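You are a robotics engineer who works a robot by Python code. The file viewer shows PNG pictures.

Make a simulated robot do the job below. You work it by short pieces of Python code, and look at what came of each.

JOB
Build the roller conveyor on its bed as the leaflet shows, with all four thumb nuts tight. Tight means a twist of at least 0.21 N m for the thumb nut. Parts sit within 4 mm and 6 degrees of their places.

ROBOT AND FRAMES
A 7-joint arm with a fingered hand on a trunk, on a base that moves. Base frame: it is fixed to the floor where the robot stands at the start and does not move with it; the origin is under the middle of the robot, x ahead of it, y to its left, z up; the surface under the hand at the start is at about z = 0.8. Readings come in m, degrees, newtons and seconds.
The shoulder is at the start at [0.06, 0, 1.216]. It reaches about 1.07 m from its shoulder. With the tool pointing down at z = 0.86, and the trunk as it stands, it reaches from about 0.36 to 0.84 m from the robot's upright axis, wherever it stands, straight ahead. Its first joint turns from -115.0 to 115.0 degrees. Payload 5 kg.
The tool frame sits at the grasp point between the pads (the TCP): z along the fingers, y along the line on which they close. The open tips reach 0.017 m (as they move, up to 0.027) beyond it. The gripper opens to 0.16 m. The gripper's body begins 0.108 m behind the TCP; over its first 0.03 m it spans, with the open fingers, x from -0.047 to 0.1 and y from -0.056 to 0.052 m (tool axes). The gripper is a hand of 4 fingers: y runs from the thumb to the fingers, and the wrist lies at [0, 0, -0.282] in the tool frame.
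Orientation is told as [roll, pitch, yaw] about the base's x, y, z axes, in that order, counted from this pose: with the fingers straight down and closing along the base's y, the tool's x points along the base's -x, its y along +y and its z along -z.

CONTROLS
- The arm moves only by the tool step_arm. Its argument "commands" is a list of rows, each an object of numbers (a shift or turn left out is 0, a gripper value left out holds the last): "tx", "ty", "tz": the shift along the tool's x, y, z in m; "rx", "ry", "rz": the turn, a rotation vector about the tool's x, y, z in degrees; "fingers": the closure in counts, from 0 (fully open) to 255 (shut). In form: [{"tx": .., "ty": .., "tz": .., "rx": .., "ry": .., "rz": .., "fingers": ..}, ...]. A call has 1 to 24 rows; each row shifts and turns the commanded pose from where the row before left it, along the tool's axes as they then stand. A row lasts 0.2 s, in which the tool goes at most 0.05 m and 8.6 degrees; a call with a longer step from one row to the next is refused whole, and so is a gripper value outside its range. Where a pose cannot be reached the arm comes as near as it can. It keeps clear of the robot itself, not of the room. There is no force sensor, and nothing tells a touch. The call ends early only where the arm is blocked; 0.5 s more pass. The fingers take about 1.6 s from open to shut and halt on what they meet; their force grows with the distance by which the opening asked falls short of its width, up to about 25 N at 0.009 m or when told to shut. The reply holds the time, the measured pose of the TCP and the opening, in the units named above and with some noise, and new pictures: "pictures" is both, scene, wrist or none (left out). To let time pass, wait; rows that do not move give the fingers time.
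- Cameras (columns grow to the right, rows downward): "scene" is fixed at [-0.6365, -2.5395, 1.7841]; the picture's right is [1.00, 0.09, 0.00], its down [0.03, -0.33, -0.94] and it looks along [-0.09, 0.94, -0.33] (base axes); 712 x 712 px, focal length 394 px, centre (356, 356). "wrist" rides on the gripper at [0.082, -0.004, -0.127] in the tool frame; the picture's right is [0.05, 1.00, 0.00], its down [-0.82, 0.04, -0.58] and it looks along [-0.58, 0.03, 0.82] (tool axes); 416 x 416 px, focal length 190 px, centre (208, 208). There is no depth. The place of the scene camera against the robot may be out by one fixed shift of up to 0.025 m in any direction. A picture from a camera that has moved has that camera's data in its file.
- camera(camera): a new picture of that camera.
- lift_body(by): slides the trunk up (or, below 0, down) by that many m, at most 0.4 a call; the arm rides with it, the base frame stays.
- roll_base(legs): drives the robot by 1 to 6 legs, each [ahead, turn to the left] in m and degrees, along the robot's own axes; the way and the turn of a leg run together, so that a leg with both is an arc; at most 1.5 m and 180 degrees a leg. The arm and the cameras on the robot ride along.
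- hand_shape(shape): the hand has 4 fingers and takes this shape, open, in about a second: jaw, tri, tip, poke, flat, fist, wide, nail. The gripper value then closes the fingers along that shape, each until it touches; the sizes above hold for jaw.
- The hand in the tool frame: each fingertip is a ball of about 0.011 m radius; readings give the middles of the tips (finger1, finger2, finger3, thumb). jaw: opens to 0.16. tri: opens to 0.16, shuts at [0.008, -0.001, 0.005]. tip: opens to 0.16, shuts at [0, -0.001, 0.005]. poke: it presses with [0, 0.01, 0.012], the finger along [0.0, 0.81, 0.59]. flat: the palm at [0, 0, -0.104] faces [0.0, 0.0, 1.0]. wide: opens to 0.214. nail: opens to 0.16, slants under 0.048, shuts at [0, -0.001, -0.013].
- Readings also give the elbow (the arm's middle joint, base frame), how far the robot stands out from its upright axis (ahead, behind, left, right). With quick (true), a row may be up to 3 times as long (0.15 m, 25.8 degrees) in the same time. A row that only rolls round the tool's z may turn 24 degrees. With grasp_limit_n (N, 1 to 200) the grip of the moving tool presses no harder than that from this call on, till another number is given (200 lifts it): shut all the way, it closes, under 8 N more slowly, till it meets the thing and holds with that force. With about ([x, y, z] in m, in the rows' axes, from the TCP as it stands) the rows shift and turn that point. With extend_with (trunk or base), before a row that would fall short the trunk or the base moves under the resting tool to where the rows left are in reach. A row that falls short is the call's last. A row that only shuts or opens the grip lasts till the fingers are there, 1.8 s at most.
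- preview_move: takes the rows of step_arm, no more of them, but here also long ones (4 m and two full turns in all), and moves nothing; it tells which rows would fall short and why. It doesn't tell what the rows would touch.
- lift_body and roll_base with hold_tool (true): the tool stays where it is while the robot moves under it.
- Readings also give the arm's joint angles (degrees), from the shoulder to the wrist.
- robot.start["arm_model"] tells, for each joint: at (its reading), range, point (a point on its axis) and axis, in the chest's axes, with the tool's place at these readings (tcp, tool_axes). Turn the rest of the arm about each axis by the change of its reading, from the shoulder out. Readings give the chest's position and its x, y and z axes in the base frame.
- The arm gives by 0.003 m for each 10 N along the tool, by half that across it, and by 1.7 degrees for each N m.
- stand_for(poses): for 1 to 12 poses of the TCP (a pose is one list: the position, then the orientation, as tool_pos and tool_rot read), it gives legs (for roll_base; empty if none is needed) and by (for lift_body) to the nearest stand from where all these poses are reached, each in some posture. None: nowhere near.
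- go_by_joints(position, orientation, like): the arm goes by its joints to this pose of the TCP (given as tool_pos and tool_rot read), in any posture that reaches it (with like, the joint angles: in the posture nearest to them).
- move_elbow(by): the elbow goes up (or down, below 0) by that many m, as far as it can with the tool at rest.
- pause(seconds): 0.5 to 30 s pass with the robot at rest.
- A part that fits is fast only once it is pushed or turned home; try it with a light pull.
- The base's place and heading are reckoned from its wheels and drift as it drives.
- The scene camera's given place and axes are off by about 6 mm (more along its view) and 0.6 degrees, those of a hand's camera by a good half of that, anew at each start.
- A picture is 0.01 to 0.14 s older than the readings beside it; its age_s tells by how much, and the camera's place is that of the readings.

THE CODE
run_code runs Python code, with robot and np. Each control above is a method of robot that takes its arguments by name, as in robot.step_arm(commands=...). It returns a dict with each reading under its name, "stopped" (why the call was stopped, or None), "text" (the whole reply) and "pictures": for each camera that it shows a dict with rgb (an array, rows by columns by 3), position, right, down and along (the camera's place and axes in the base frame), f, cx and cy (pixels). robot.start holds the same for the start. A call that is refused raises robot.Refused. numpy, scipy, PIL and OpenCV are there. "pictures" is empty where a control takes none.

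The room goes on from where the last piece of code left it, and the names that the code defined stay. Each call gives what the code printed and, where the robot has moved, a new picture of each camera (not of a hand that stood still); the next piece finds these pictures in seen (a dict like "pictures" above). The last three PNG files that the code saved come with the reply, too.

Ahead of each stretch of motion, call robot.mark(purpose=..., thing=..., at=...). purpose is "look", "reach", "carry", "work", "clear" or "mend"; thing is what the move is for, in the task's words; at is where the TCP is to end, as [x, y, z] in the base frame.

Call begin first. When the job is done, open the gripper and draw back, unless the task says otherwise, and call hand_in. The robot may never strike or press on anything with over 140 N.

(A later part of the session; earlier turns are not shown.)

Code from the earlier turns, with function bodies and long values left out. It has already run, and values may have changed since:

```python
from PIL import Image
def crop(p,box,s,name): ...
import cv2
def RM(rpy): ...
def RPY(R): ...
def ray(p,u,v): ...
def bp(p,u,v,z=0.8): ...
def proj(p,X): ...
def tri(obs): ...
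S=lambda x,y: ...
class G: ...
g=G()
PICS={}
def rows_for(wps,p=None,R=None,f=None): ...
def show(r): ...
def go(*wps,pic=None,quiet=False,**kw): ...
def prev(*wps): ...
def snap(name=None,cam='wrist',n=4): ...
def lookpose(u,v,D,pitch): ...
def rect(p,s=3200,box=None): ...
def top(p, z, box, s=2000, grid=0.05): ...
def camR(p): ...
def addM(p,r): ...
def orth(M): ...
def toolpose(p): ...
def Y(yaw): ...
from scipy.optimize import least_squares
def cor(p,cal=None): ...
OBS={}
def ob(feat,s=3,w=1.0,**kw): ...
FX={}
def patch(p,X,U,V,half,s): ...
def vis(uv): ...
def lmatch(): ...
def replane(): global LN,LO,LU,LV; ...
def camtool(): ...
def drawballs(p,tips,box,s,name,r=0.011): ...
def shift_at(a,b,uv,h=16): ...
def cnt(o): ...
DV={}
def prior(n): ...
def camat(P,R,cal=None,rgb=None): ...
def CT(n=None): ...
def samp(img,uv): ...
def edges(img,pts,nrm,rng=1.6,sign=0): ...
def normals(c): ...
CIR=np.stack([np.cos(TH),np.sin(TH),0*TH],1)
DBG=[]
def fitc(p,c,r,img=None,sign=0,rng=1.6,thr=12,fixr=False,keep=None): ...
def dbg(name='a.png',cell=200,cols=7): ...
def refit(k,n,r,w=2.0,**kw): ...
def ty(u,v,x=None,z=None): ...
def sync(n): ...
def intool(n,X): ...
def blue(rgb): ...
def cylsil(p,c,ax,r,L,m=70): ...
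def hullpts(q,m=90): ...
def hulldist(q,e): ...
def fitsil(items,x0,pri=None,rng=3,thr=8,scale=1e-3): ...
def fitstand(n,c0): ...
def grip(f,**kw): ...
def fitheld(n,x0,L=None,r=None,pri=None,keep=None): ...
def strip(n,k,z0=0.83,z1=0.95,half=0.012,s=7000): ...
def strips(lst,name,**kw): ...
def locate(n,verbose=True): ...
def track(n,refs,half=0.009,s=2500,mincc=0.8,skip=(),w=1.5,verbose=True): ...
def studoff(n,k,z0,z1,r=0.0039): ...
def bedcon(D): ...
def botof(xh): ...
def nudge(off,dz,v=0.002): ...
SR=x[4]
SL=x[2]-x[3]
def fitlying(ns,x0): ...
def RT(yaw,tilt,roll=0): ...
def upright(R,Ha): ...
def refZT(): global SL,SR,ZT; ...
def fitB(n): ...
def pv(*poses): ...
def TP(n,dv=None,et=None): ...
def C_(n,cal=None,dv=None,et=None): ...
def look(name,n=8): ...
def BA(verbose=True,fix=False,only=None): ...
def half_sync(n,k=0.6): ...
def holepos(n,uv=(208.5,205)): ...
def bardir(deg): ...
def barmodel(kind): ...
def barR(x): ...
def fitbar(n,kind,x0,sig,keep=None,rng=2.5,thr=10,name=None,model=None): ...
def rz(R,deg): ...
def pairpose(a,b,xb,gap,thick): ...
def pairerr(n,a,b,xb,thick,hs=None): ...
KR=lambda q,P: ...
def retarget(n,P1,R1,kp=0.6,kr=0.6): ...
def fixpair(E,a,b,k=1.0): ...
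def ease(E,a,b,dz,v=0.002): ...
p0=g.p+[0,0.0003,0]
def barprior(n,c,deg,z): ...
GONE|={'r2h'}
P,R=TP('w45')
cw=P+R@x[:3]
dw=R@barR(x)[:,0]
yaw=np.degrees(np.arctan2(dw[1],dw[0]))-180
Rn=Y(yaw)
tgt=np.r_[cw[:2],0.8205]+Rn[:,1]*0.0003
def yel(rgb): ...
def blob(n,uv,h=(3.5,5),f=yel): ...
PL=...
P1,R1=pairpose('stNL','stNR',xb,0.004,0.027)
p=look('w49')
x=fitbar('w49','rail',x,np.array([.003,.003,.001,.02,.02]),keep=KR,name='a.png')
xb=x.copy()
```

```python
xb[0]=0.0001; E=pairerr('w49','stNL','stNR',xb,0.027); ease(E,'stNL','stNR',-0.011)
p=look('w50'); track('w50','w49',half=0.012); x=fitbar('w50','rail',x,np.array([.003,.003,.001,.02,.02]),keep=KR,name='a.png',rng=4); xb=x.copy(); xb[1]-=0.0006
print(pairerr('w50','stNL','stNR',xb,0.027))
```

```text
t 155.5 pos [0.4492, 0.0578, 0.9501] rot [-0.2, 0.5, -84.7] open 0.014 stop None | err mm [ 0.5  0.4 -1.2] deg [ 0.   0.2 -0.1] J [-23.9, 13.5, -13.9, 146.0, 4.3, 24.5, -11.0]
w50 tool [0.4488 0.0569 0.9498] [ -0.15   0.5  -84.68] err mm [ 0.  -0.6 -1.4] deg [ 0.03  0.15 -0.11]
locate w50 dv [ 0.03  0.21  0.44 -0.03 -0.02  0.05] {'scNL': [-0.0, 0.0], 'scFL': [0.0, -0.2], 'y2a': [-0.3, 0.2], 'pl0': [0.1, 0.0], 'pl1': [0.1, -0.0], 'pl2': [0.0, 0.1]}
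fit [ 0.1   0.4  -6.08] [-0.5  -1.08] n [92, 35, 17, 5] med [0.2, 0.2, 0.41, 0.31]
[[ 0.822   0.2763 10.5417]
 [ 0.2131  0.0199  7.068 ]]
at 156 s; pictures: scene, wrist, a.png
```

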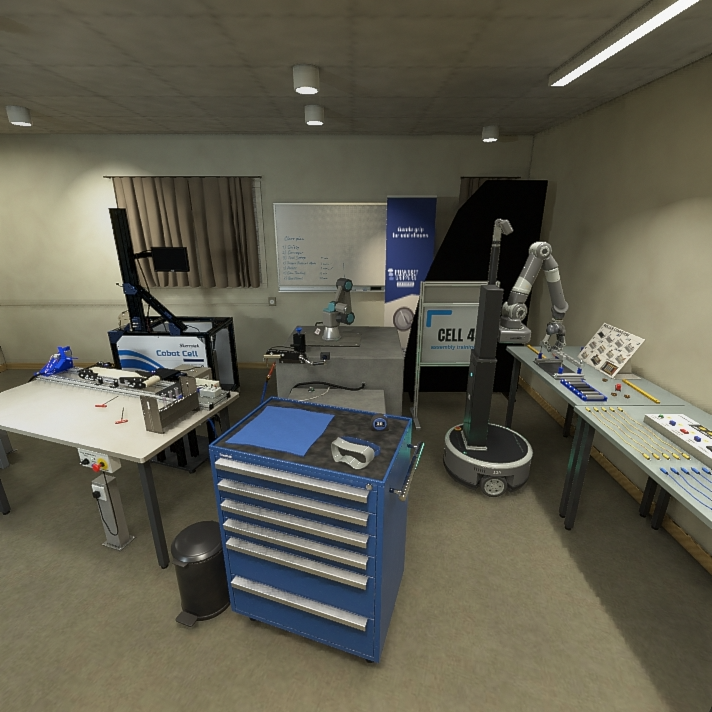

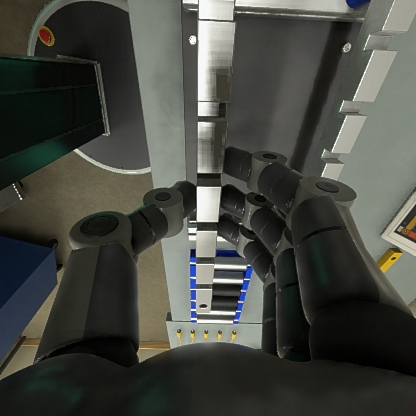

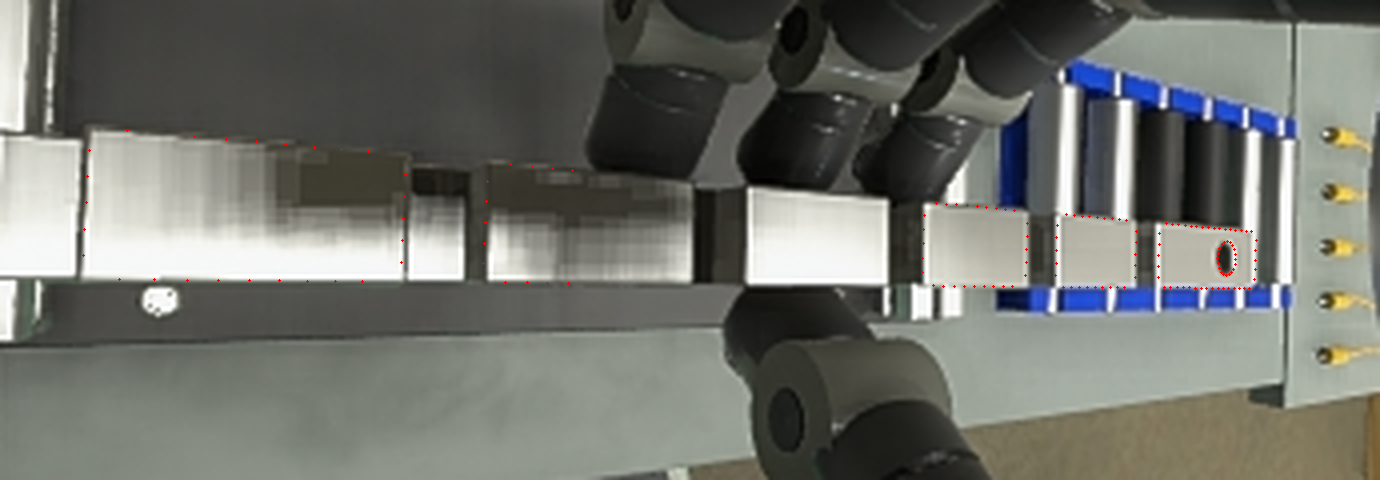

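```python
print(np.abs(PICS['w50']['rgb'][230:312,198:212].astype(float)-PICS['w49']['rgb'][230:312,198:212]).mean(), shift_at(PICS['w49'],PICS['w50'],(203,298),6))
p0=g.p+[0.0002,0,0]
go(dict(p=np.r_[p0[:2],0.935],v=0.005),dict(p=np.r_[p0[:2],0.904],v=0.007),dict(p=np.r_[p0[:2],0.8965],v=0.003),dict(n=1))
p=look('w51'); x=fitbar('w51','rail',[0,0,-0.007,-0.007,-0.007],np.array([.003,.003,.001,.02,.02]),keep=KR,name='a.png',rng=3)
print(pairerr('w51','stNL','stNR',x,0.027)); crop(p,(0,0,416,416),3,'b.png')
```

```text
Traceback (most recent call last):
  File "code67", line 2, in <module>
    print(np.abs(PICS['w50']['rgb'][230:312,198:212].astype(float)-PICS['w49']['rgb'][230:312,198:212]).mean(), shift_at(PICS['w49'],PICS['w50'],(203,298),6))
                                                                                                                ~~~~~~~~^^^^^^^^^^^^^^^^^^^^^^^^^^^^^^^^^^^^^
  File "code15", line 5, in shift_at
    M=np.eye(2,3,dtype=np.float32); cv2.findTransformECC(A,B,M,cv2.MOTION_TRANSLATION,(3,100,1e-6),None,3); return M[:,2]
                                    ~~~~~~~~~~~~~~~~~~~~^^^^^^^^^^^^^^^^^^^^^^^^^^^^^^^^^^^^^^^^^^^^^^^^^^
cv2.error: OpenCV(4.12.0) /io/opencv/modules/video/src/ecc.cpp:589: error: (-7:Iterations do not converge) The algorithm stopped before its convergence. The correlation is going to be minimized. Images may be uncorrelated or non-overlapped in function 'findTransformECC'
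at 156 s; pictures: none, as the robot has not moved
```

```python
Image.fromarray(np.hstack([np.array(Image.fromarray(PICS[n]['rgb']).crop((188,250,220,320)).resize((384,840),Image.LANCZOS)) for n in['w48','w49','w50']])).save('a.png')
```

```text
at 156 s; pictures: a.png
```

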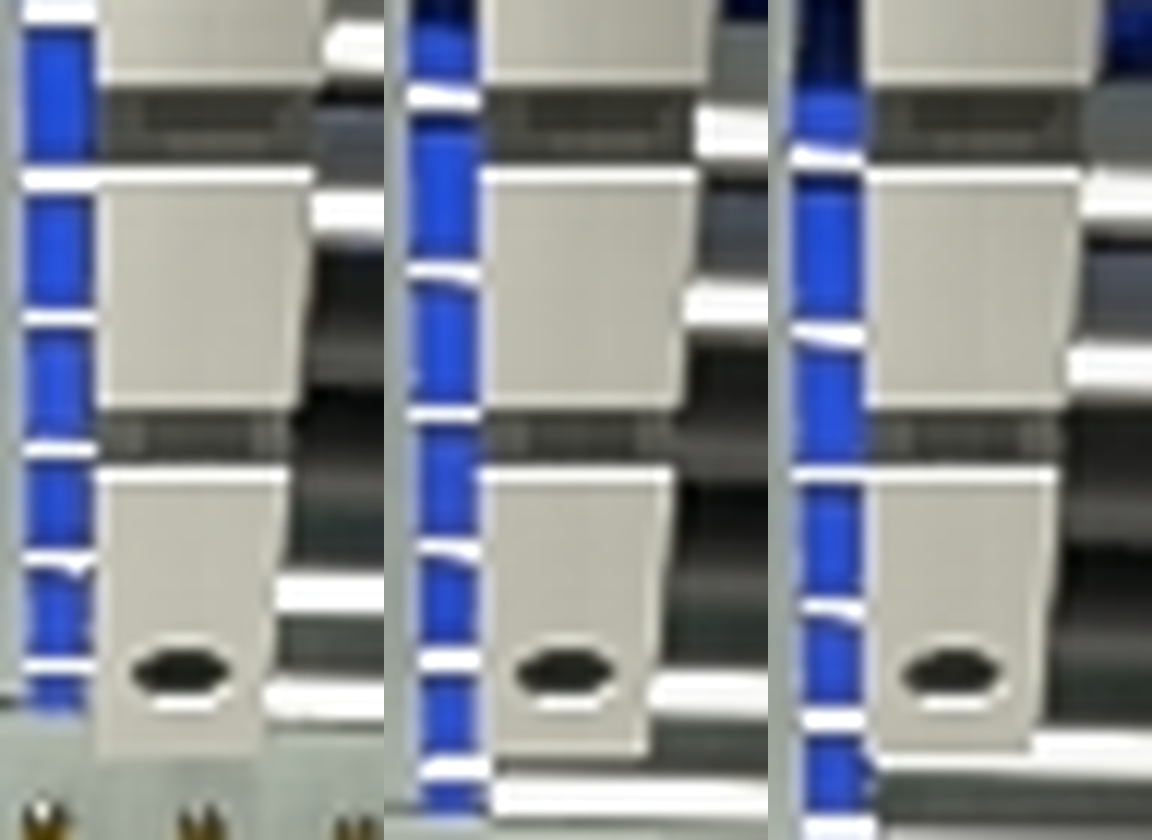

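```python
p0=g.p+[0.0002,0,0]
go(dict(p=np.r_[p0[:2],0.935],v=0.005),dict(p=np.r_[p0[:2],0.904],v=0.007),dict(p=np.r_[p0[:2],0.8965],v=0.003),dict(n=1))
p=look('w51'); x=fitbar('w51','rail',[0,0,-0.007,-0.007,-0.007],np.array([.003,.003,.001,.02,.02]),keep=KR,name='a.png',rng=3)
print(pairerr('w51','stNL','stNR',x,0.027)); crop(p,(0,0,416,416),3,'b.png')
```

```text
t 158.4 pos [0.4498, 0.0583, 0.8953] rot [-0.2, 0.5, -84.8] open 0.014 stop None | err mm [ 0.9  0.9 -1.2] deg [ 0.   0.2 -0.2] J [-17.2, 23.8, -6.8, 145.5, 13.4, 13.3, -14.1]
w51 tool [0.4497 0.0574 0.8952] [ -0.15   0.48 -84.77] err mm [ 0.8 -0.  -1.3] deg [ 0.01  0.15 -0.2 ]
fit [ 0.01  0.53 -6.63] [-0.43 -1.66] n [90, 36, 16, 5] med [0.25, 0.26, 0.2, 0.35]
[[-1.3892  0.2036 66.4964]
 [-0.9345  0.0095 60.1461]]
at 158 s; pictures: scene, wrist, a.png, b.png
```

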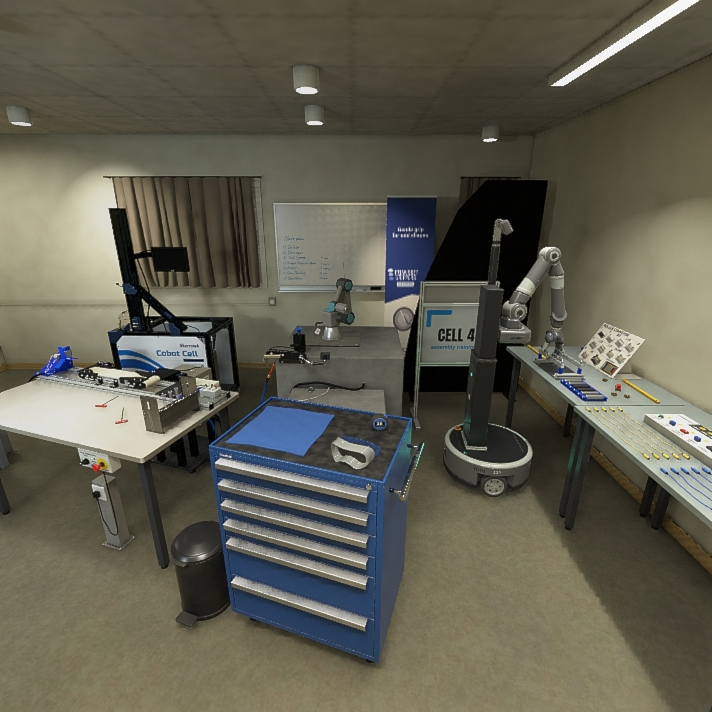

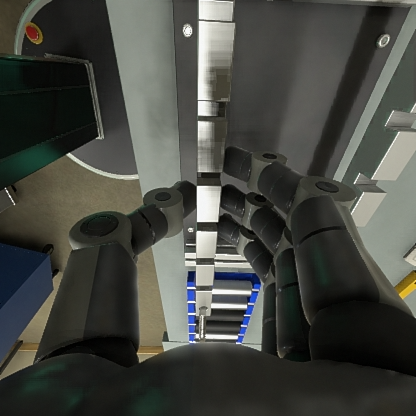

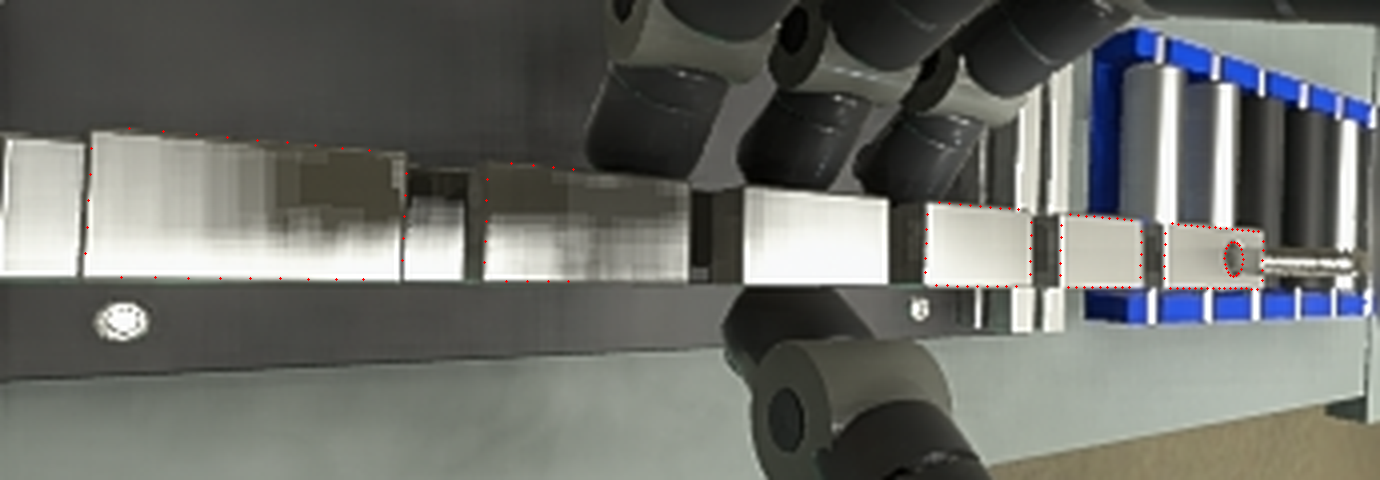

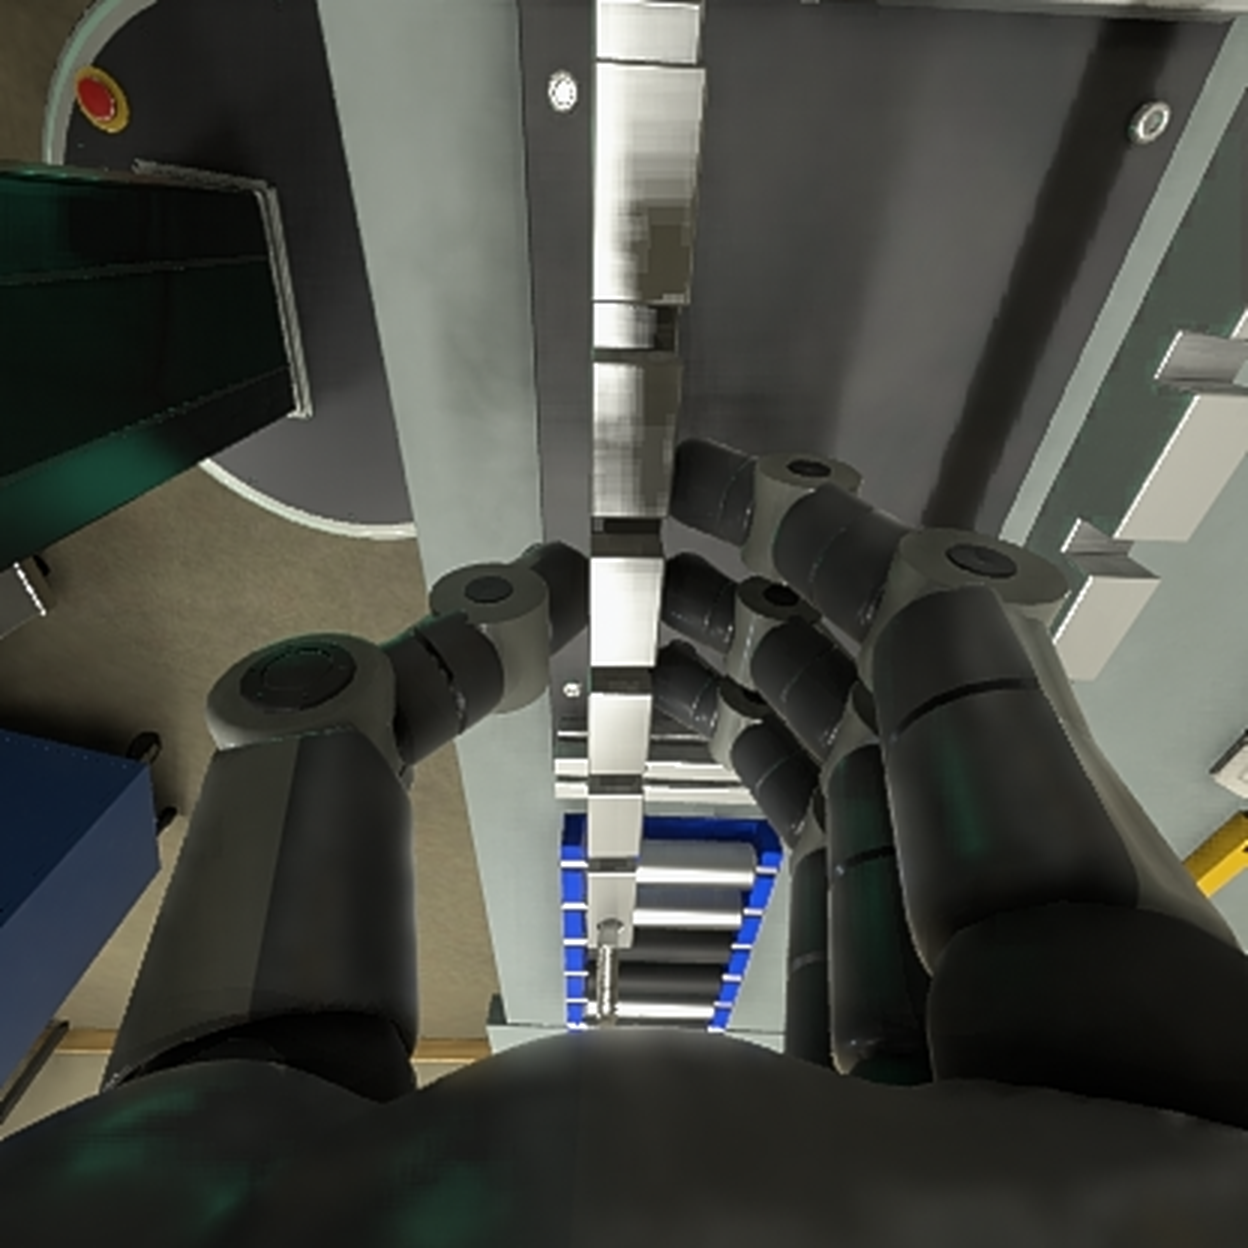

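```python
ob('scNL',w51=(563,91));ob('scFL',w51=(1149,122));ob('scNR',w51=(572,689)); locate('w51'); print(pairerr('w51','stNL','stNR',x,0.027))
ob('scNL',w26=(69*3,119*3));ob('scFL',w26=(169.5*3,109*3));ob('bedFR',s=1,w26=(108+679/5,108+692/5));ob('y1h',w26=(124*3,80*3));ob('oh',w26=(176.5*3,84.5*3)); locate('w26')
for k,ns in dict(stNR=['w14','w16','w31','w32'],stNL=['w23','w26','w27','w31','w34'],stFR=['w27','w31','w32']).items():
    for n in ns:
        c=C_(n); xx,e=fitsil([(c,blue(c['rgb']),lambda y:cylsil(c,y[:3],np.array([0,0,1.]),SR,SL),None)],[*FX[k][:2],0.856],pri=lambda y:list((y[:2]-FX[k][:2])/0.001)); print(k,n,round(xx[2]+SL/2,4),((xx[:2]-FX[k][:2])*1000).round(1),round(e,2))
dbg('a.png',240,6)
```

```text
locate w51 dv [-0.18 -0.22  1.    0.01 -0.01  0.04] {'scNR': [0.0, 0.1], 'scNL': [-0.3, 0.1], 'scFL': [0.1, 0.0]}
[[-1.1232  0.4262 65.484 ]
 [-0.8532  0.2143 59.1605]]
locate w26 dv [-0.59 -0.39 -0.71 -0.03 -0.03 -0.08] {'scNL': [-0.6, 2.3], 'scFL': [0.5, -0.3], 'y1h': [0.8, 3.4], 'oh': [0.1, -0.9], 'bedFR': [-1.1, 0.1]}
stNR w14 0.8753 [-0.1 -1.3] 0.2
stNR w16 0.8593 [ -2.8 -15.9] 0.17
stNR w31 0.874 [-0.6 -0. ] 0.31
stNR w32 0.8777 [ 2.4 -0.1] 0.19
stNL w23 0.863 [-4.8 15.3] 0.19
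stNL w26 0.8692 [-3.3  9.8] 0.24
stNL w27 0.8686 [-2.9 -1.1] 0.16
stNL w31 0.8669 [-3.  -3.7] 0.16
stNL w34 0.8734 [-0.4 -1.6] 0.15
stFR w27 0.8505 [ -1.5 -22.6] 0.24
stFR w31 0.8529 [  3.7 -31.3] 0.25
stFR w32 0.8769 [ 1.2 -0.1] 0.26
at 158 s; pictures: a.png
```

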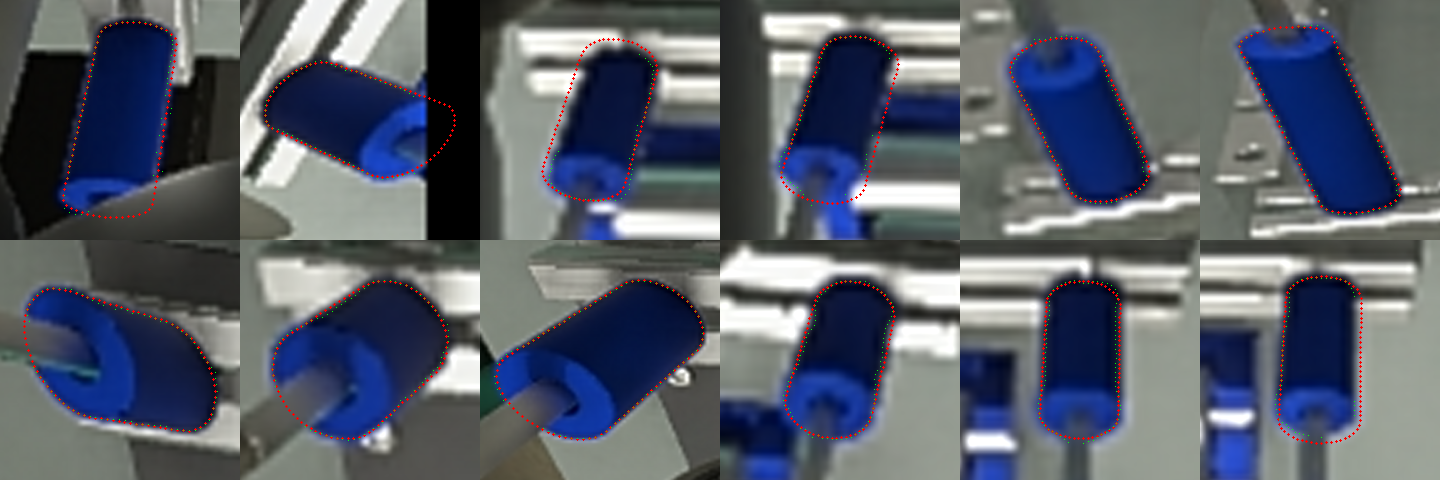

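```python
for k in['scNL','scFL','bedFR','y1h','oh']: OBS[k].pop('w26')
DV.pop('w26')
robot.mark(purpose='clear',thing='side rail',at=[g.p[0],g.p[1],0.98])
grip(cnt(0.045))
p=look('w52'); track('w52','w51'); x=fitbar('w52','rail',[0,0,-0.006,-0.007,-0.01],np.array([.003,.003,.002,.02,.02]),name='a.png',rng=3)
print(pairerr('w52','stNL','stNR',x,0.027))
```

```text
t 159.7 pos [0.45, 0.0584, 0.8952] rot [-0.2, 0.5, -84.8] open 0.0458 stop None | err mm [ 1.1  1.  -1.3] deg [ 0.   0.2 -0.2] J [-17.1, 23.8, -6.8, 145.5, 13.5, 13.2, -14.1]
[[0.0296, 0.0327, 0.0071], [0.0006, 0.032, 0.0072], [-0.03, 0.0329, 0.0059], [-0.0006, -0.0348, 0.0038]]
w52 tool [0.4499 0.0575 0.8951] [ -0.13   0.49 -84.78] err mm [ 1.   0.1 -1.4] deg [ 0.02  0.13 -0.21]
locate w52 dv [ 0.4  -0.05  0.55 -0.04 -0.01  0.04] {'scNR': [0.0, 0.3], 'scNL': [0.0, -0.0], 'scFL': [-0.0, -0.0]}
fit [ 0.26 -0.6  -4.61] [-0.44 -0.58] n [115, 54, 17, 5] med [0.29, 0.28, 0.19, 0.4]
[[-0.6461 -0.4978 65.4635]
 [-0.4165 -0.6537 64.4336]]
at 160 s; pictures: scene, wrist, a.png
```

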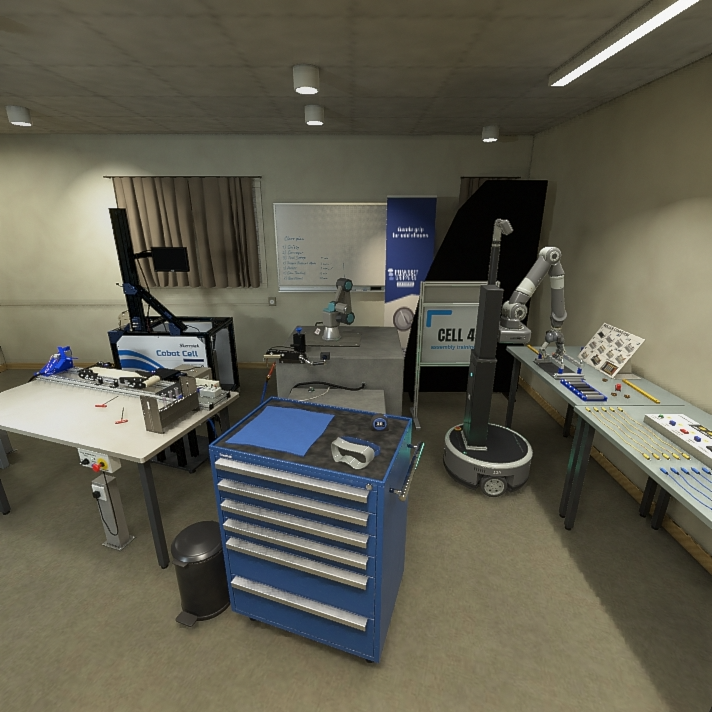

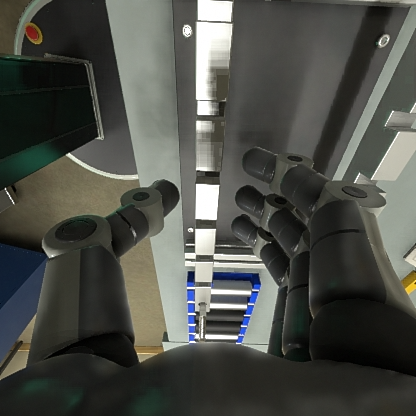

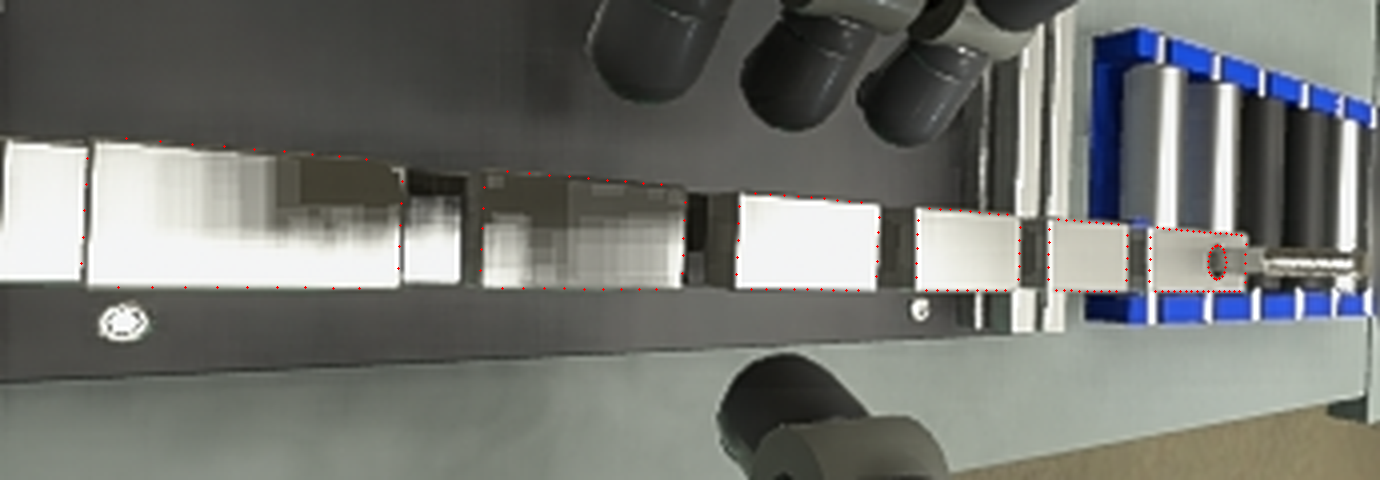

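```python
Image.fromarray(top(C_('w10'),0.8225,(0.42,0.62,-0.43,-0.13),5000,0.02)).save('a.png')
Image.fromarray(top(C_('w13'),0.8225,(0.43,0.59,-0.25,-0.13),7000,0.01)).save('b.png')
print('finger DIP',ty(786/3,595/3,x=0.0095),'PIP',ty(921/3,712/3,x=0.0115),'thumb DIP',ty(471/3,588/3,x=0.012),'PIP',ty(281/3,678/3,x=0.016))
def drawtool(n,pts,name,box=(128,150,308,250),s=8):
    ct=CT(); im=np.array(Image.fromarray(PICS[n]['rgb']).crop(box).resize((int((box[2]-box[0])*s),int((box[3]-box[1])*s)),Image.LANCZOS))
    for t,r in pts:
        d=np.array(t)-ct['position']; d/=np.linalg.norm(d); a=np.cross(d,[1,0,0]); a/=np.linalg.norm(a); b=np.cross(d,a)
        for q in (proj(ct,np.array(t)+r*(CIR[:,:1]*a+CIR[:,1:2]*b))-box[:2])*s: cv2.circle(im,(int(q[0]),int(q[1])),1,(255,0,0),-1)
    Image.fromarray(im).save(name)
print(PICS['w26']['tips'],PICS['w25']['tips'])
drawtool('w25',[([0,0.018,0.006],0.0105),([0,-0.0238,0.0038],0.0115)],'c.png')
```

```text
finger DIP [ 0.0095  0.0384 -0.0091] PIP [ 0.0115  0.0531 -0.0497] thumb DIP [ 0.012  -0.0345 -0.0161] PIP [ 0.016  -0.0572 -0.0526]
[[0.0296, 0.1139, -0.0065], [-0.0007, 0.0186, 0.0058], [-0.0303, 0.1062, -0.0024], [0.0004, -0.0231, 0.0032]] [[0.0296, 0.1139, -0.0065], [-0.0007, 0.0186, 0.0058], [-0.0303, 0.1062, -0.0024], [0.0004, -0.0231, 0.0032]]
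at 160 s; pictures: a.png, b.png, c.png
```

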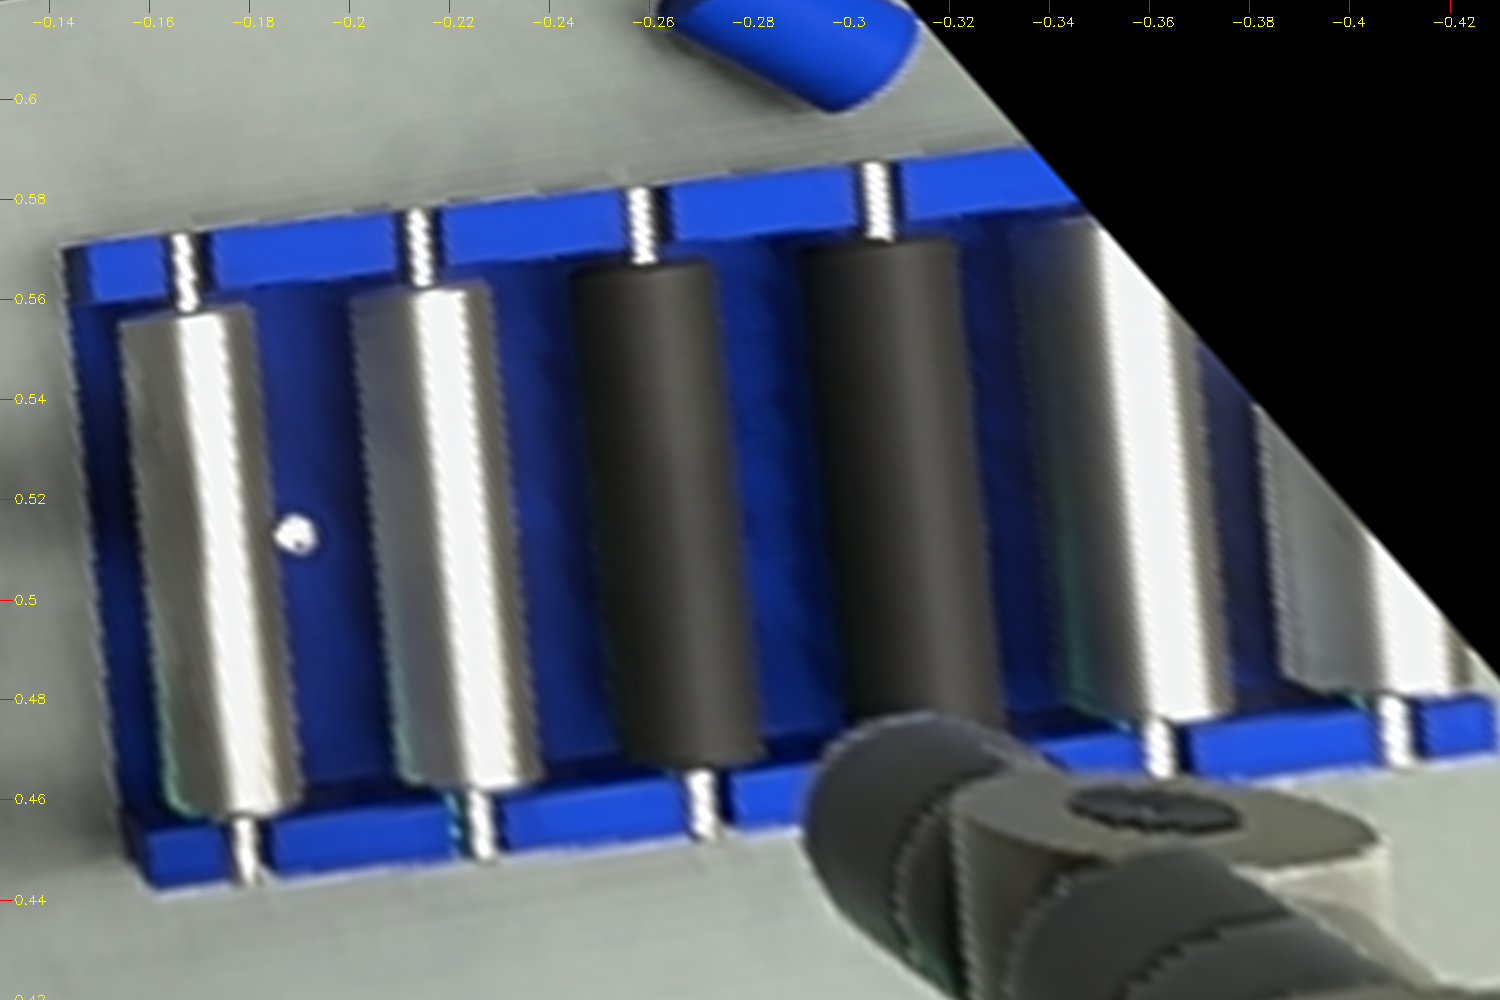

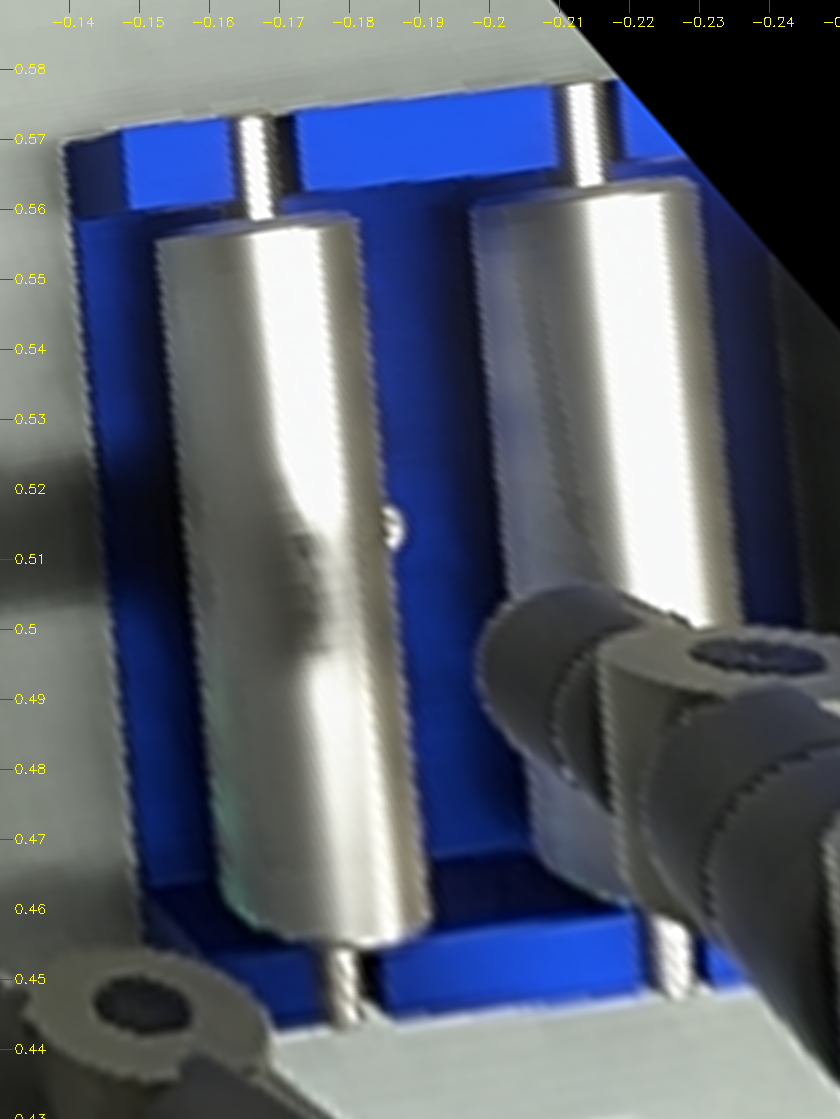

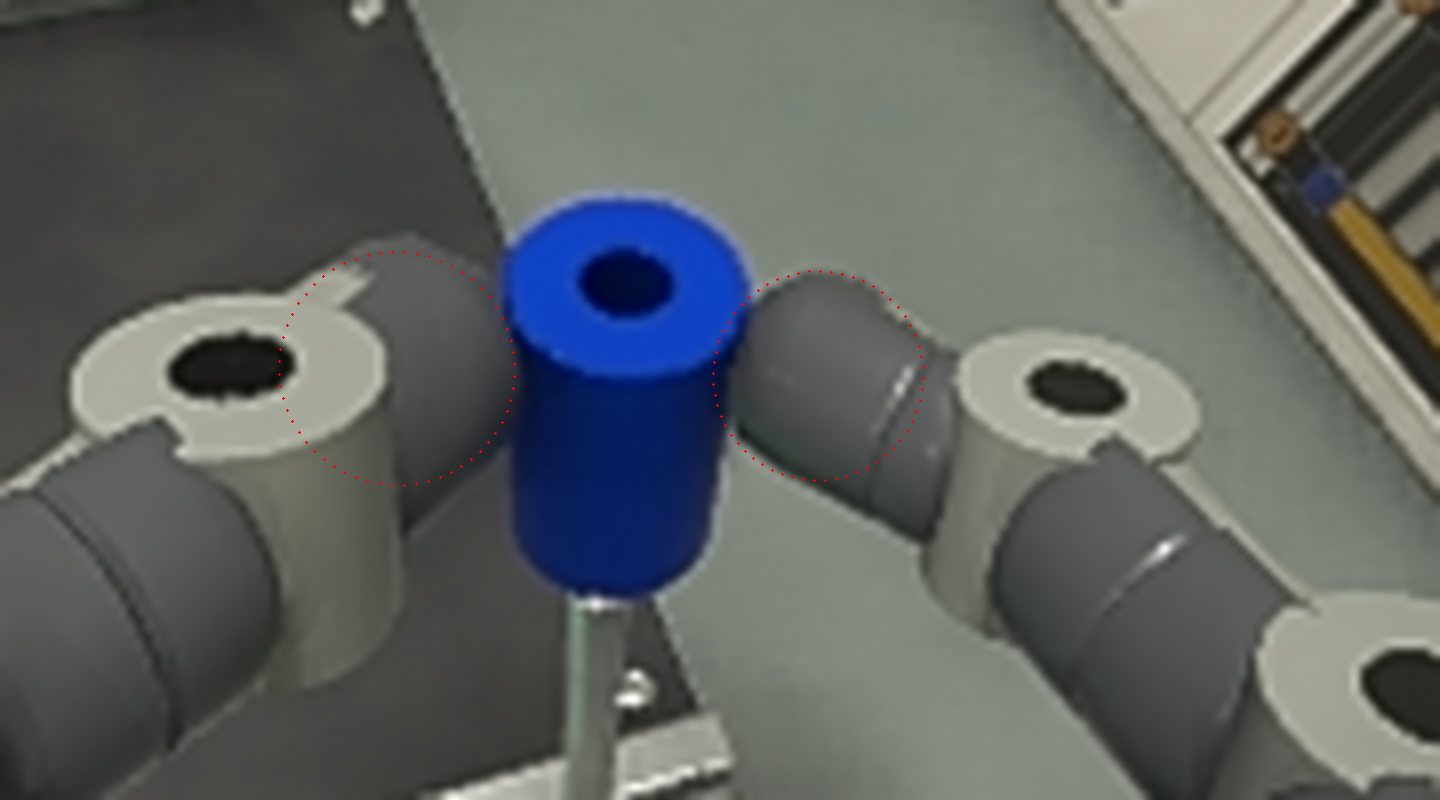

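```python
def sidefit(items,x0,pri=None,rng=2.5,thr=8,scale=None,verbose=False):
    """items: (cam,img,sign,fun(x)->(centre,axis,radius),s-range list). Fits the two straight outlines of a cylinder."""
    def pts(cam,f,x,ss):
        c,a,r=f(x); a=a/np.linalg.norm(a); nrm=np.cross(a,c-cam['position']); D=np.linalg.norm(nrm); nrm/=D; b=np.cross(a,nrm); b*=np.sign(b@(cam['position']-c))
        k=r/D; out=[];nn=[]
        for sg in(-1,1):
            o=r*(sg*nrm*np.sqrt(1-k*k)+b*k); P=c+o+ss[sg>0][:,None]*a
            q=proj(cam,P); t=proj(cam,P+a*1e-4)-q; n=np.stack([t[:,1],-t[:,0]],1); n/=np.linalg.norm(n,axis=1)[:,None]
            n*=np.sign(((proj(cam,P+sg*nrm*1e-4)-q)*n).sum(1))[:,None]; out.append(q);nn.append(n)
        return np.vstack(out),np.vstack(nn)
    x=np.array(x0,float)
    for it in range(5):
        E=[]
        for cam,img,sign,f,ss in items:
            q,n=pts(cam,f,x,ss); off,m=edges(img,q,n,rng if it<2 else 1.0,sign); ok=(m>thr)&(q.min(1)>2)&(q.max(1)<414); E.append((q+off[:,None]*n,n,ok))
        def res(y):
            return np.concatenate([((pts(i[0],i[3],y,i[4])[0]-e)*n).sum(1)[ok] for i,(e,n,ok) in zip(items,E)]+([np.array(pri(y))*3] if pri else []))
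        s=least_squares(res,x,loss='soft_l1',f_scale=0.3,x_scale=scale or 1e-3); x=s.x
    for i,(e,n,ok) in zip(items,E): DBG.append((i[0]['rgb'],pts(i[0],i[3],x,i[4])[0],e[ok]))
    return x,float(np.sqrt(np.median(s.fun**2)))
ss=[np.linspace(-0.035,0.035,20)]*2
def rol(x,i): 
    a=np.array([np.cos(x[3]),np.sin(x[3]),0]); return np.array([x[0],x[1],x[2]])+np.array([a[1],-a[0],0])*x[5]*(i-2),a,x[4]
its=[(C_(n),blue(PICS[n]['rgb']),1,(lambda x,i=i:rol(x,i)),ss) for n,l in dict(w3=[0,1,2,3],w4=[0,1,2],w5=[0,1,2],w6=[2,3,4],w7=[4,5],w10=[0,1,2,3],w13=[0],w14=[0,1]).items() for i in l]
TR,e=sidefit(its,[0.517,-0.266,0.8225,np.radians(5.5),0.0123,0.0465],pri=lambda y:[(y[0]-0.517)/0.0005],scale=[1e-3,1e-3,1e-3,.01,1e-3,1e-3]); print(TR,np.degrees(TR[3]),e); dbg('a.png',200,7)
print(tri([(C_('w5'),588/3,758/3),(C_('w14'),108+878/5,108+773/5),(C_('w20'),307/3,517/3),(C_('w4'),597/3,635/3)]))
print(tri([(C_('w5'),452/3,752/3),(C_('w14'),108+668/5,108+766/5),(C_('w20'),86/3,355/3),(C_('w4'),489/3,630/3)]))
```

```text
[ 0.517  -0.2646  0.8209  0.099   0.0131  0.0462] 5.6741951507244455 0.3440294562173533
(array([ 0.5766, -0.2133,  0.8192]), [[0.2, 0.0], [0.3, 0.3], [-0.4, -0.7], [0.1, -0.1]])
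(array([ 0.573 , -0.1659,  0.8203]), [[-0.1, 0.2], [-0.2, 0.1], [-0.6, 0.1], [0.4, -0.4]])
at 160 s; pictures: a.png
```

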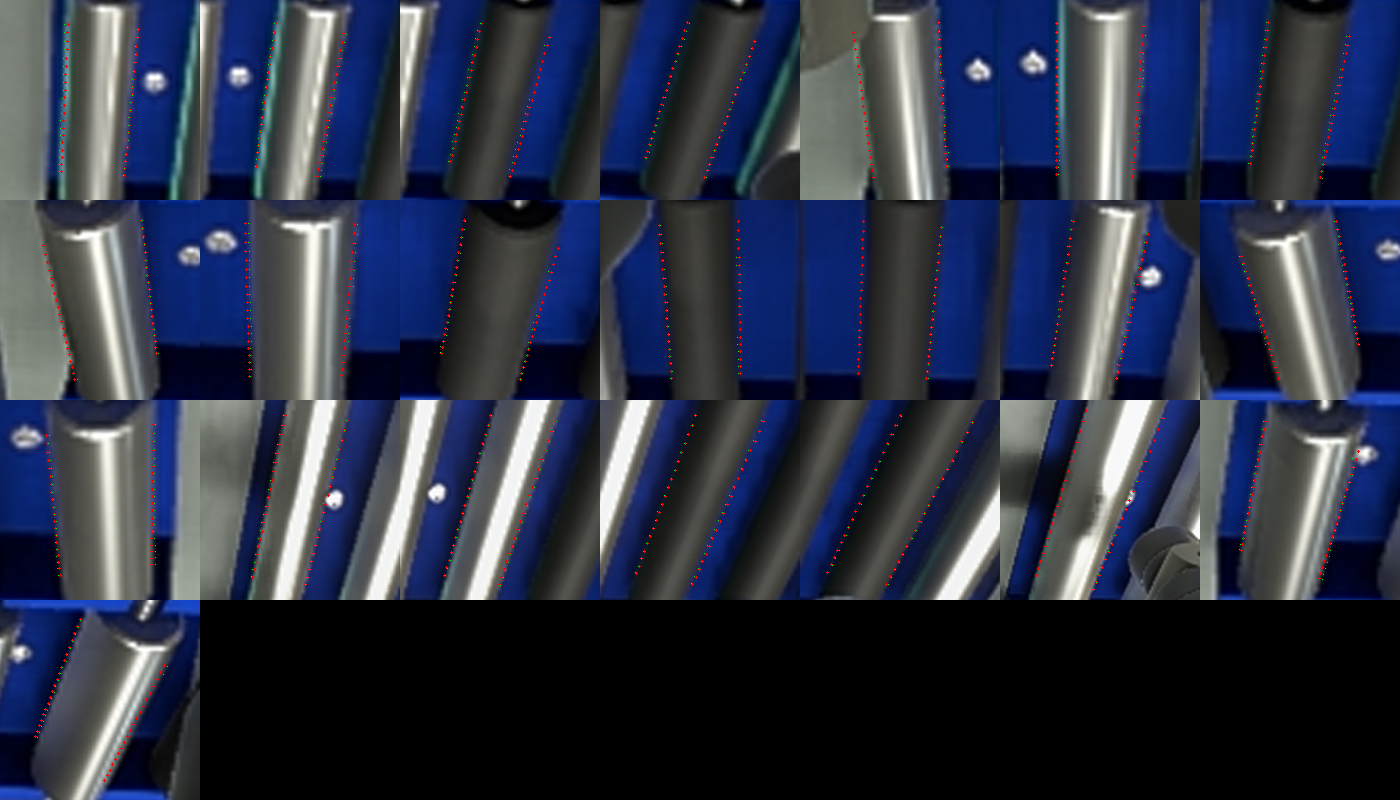

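```python
TR[2]=0.8202; RR=0.013; BY=5.72
def trayrol(i): return rol(TR,i)[0]
go(dict(p=g.p+[0,0,0.02],v=0.01),dict(p=g.p+[0.01,-0.01,0.085],v=0.033),quiet=True)
Rr=RT(-180+BY,0,-2); c=trayrol(2); tgt=np.r_[c[:2],0.836]+Y(-180+BY)[:,1]*0.001
robot.mark(purpose='reach',thing='black roller',at=tgt.tolist())
go(dict(p=[0.50,-0.19,1.0],R=RT(-165,0,-2),f=cnt(0.028)),dict(p=tgt+[0,0.005,0.11],R=Rr,v=0.035),dict(p=tgt+[0,0,0.05],v=0.025),dict(p=tgt+[0,0,0.024],v=0.008),dict(n=1))
p=look('w53'); print(g.last['fingertips']); crop(p,(0,0,416,416),3,'b.png')
```

```text
t 165.8 pos [0.5178, -0.2633, 0.8579] rot [1.7, 0.0, -174.3] open 0.0283 stop None | err mm [ 0.7  2.3 -2.1] deg [ 0.3  0.  -0. ] J [13.0, 41.8, -24.9, 121.3, 33.0, 27.4, 8.0]
w53 tool [ 0.5168 -0.2644  0.8582] [   1.74    0.   -174.29] err mm [-0.3  1.2 -1.8] deg [ 0.26  0.02 -0.01]
[[0.03, 0.0239, 0.0061], [-0.0004, 0.0235, 0.0064], [-0.0297, 0.0251, 0.0063], [0.0004, -0.0258, 0.0044]]
at 166 s; pictures: scene, wrist, b.png
```

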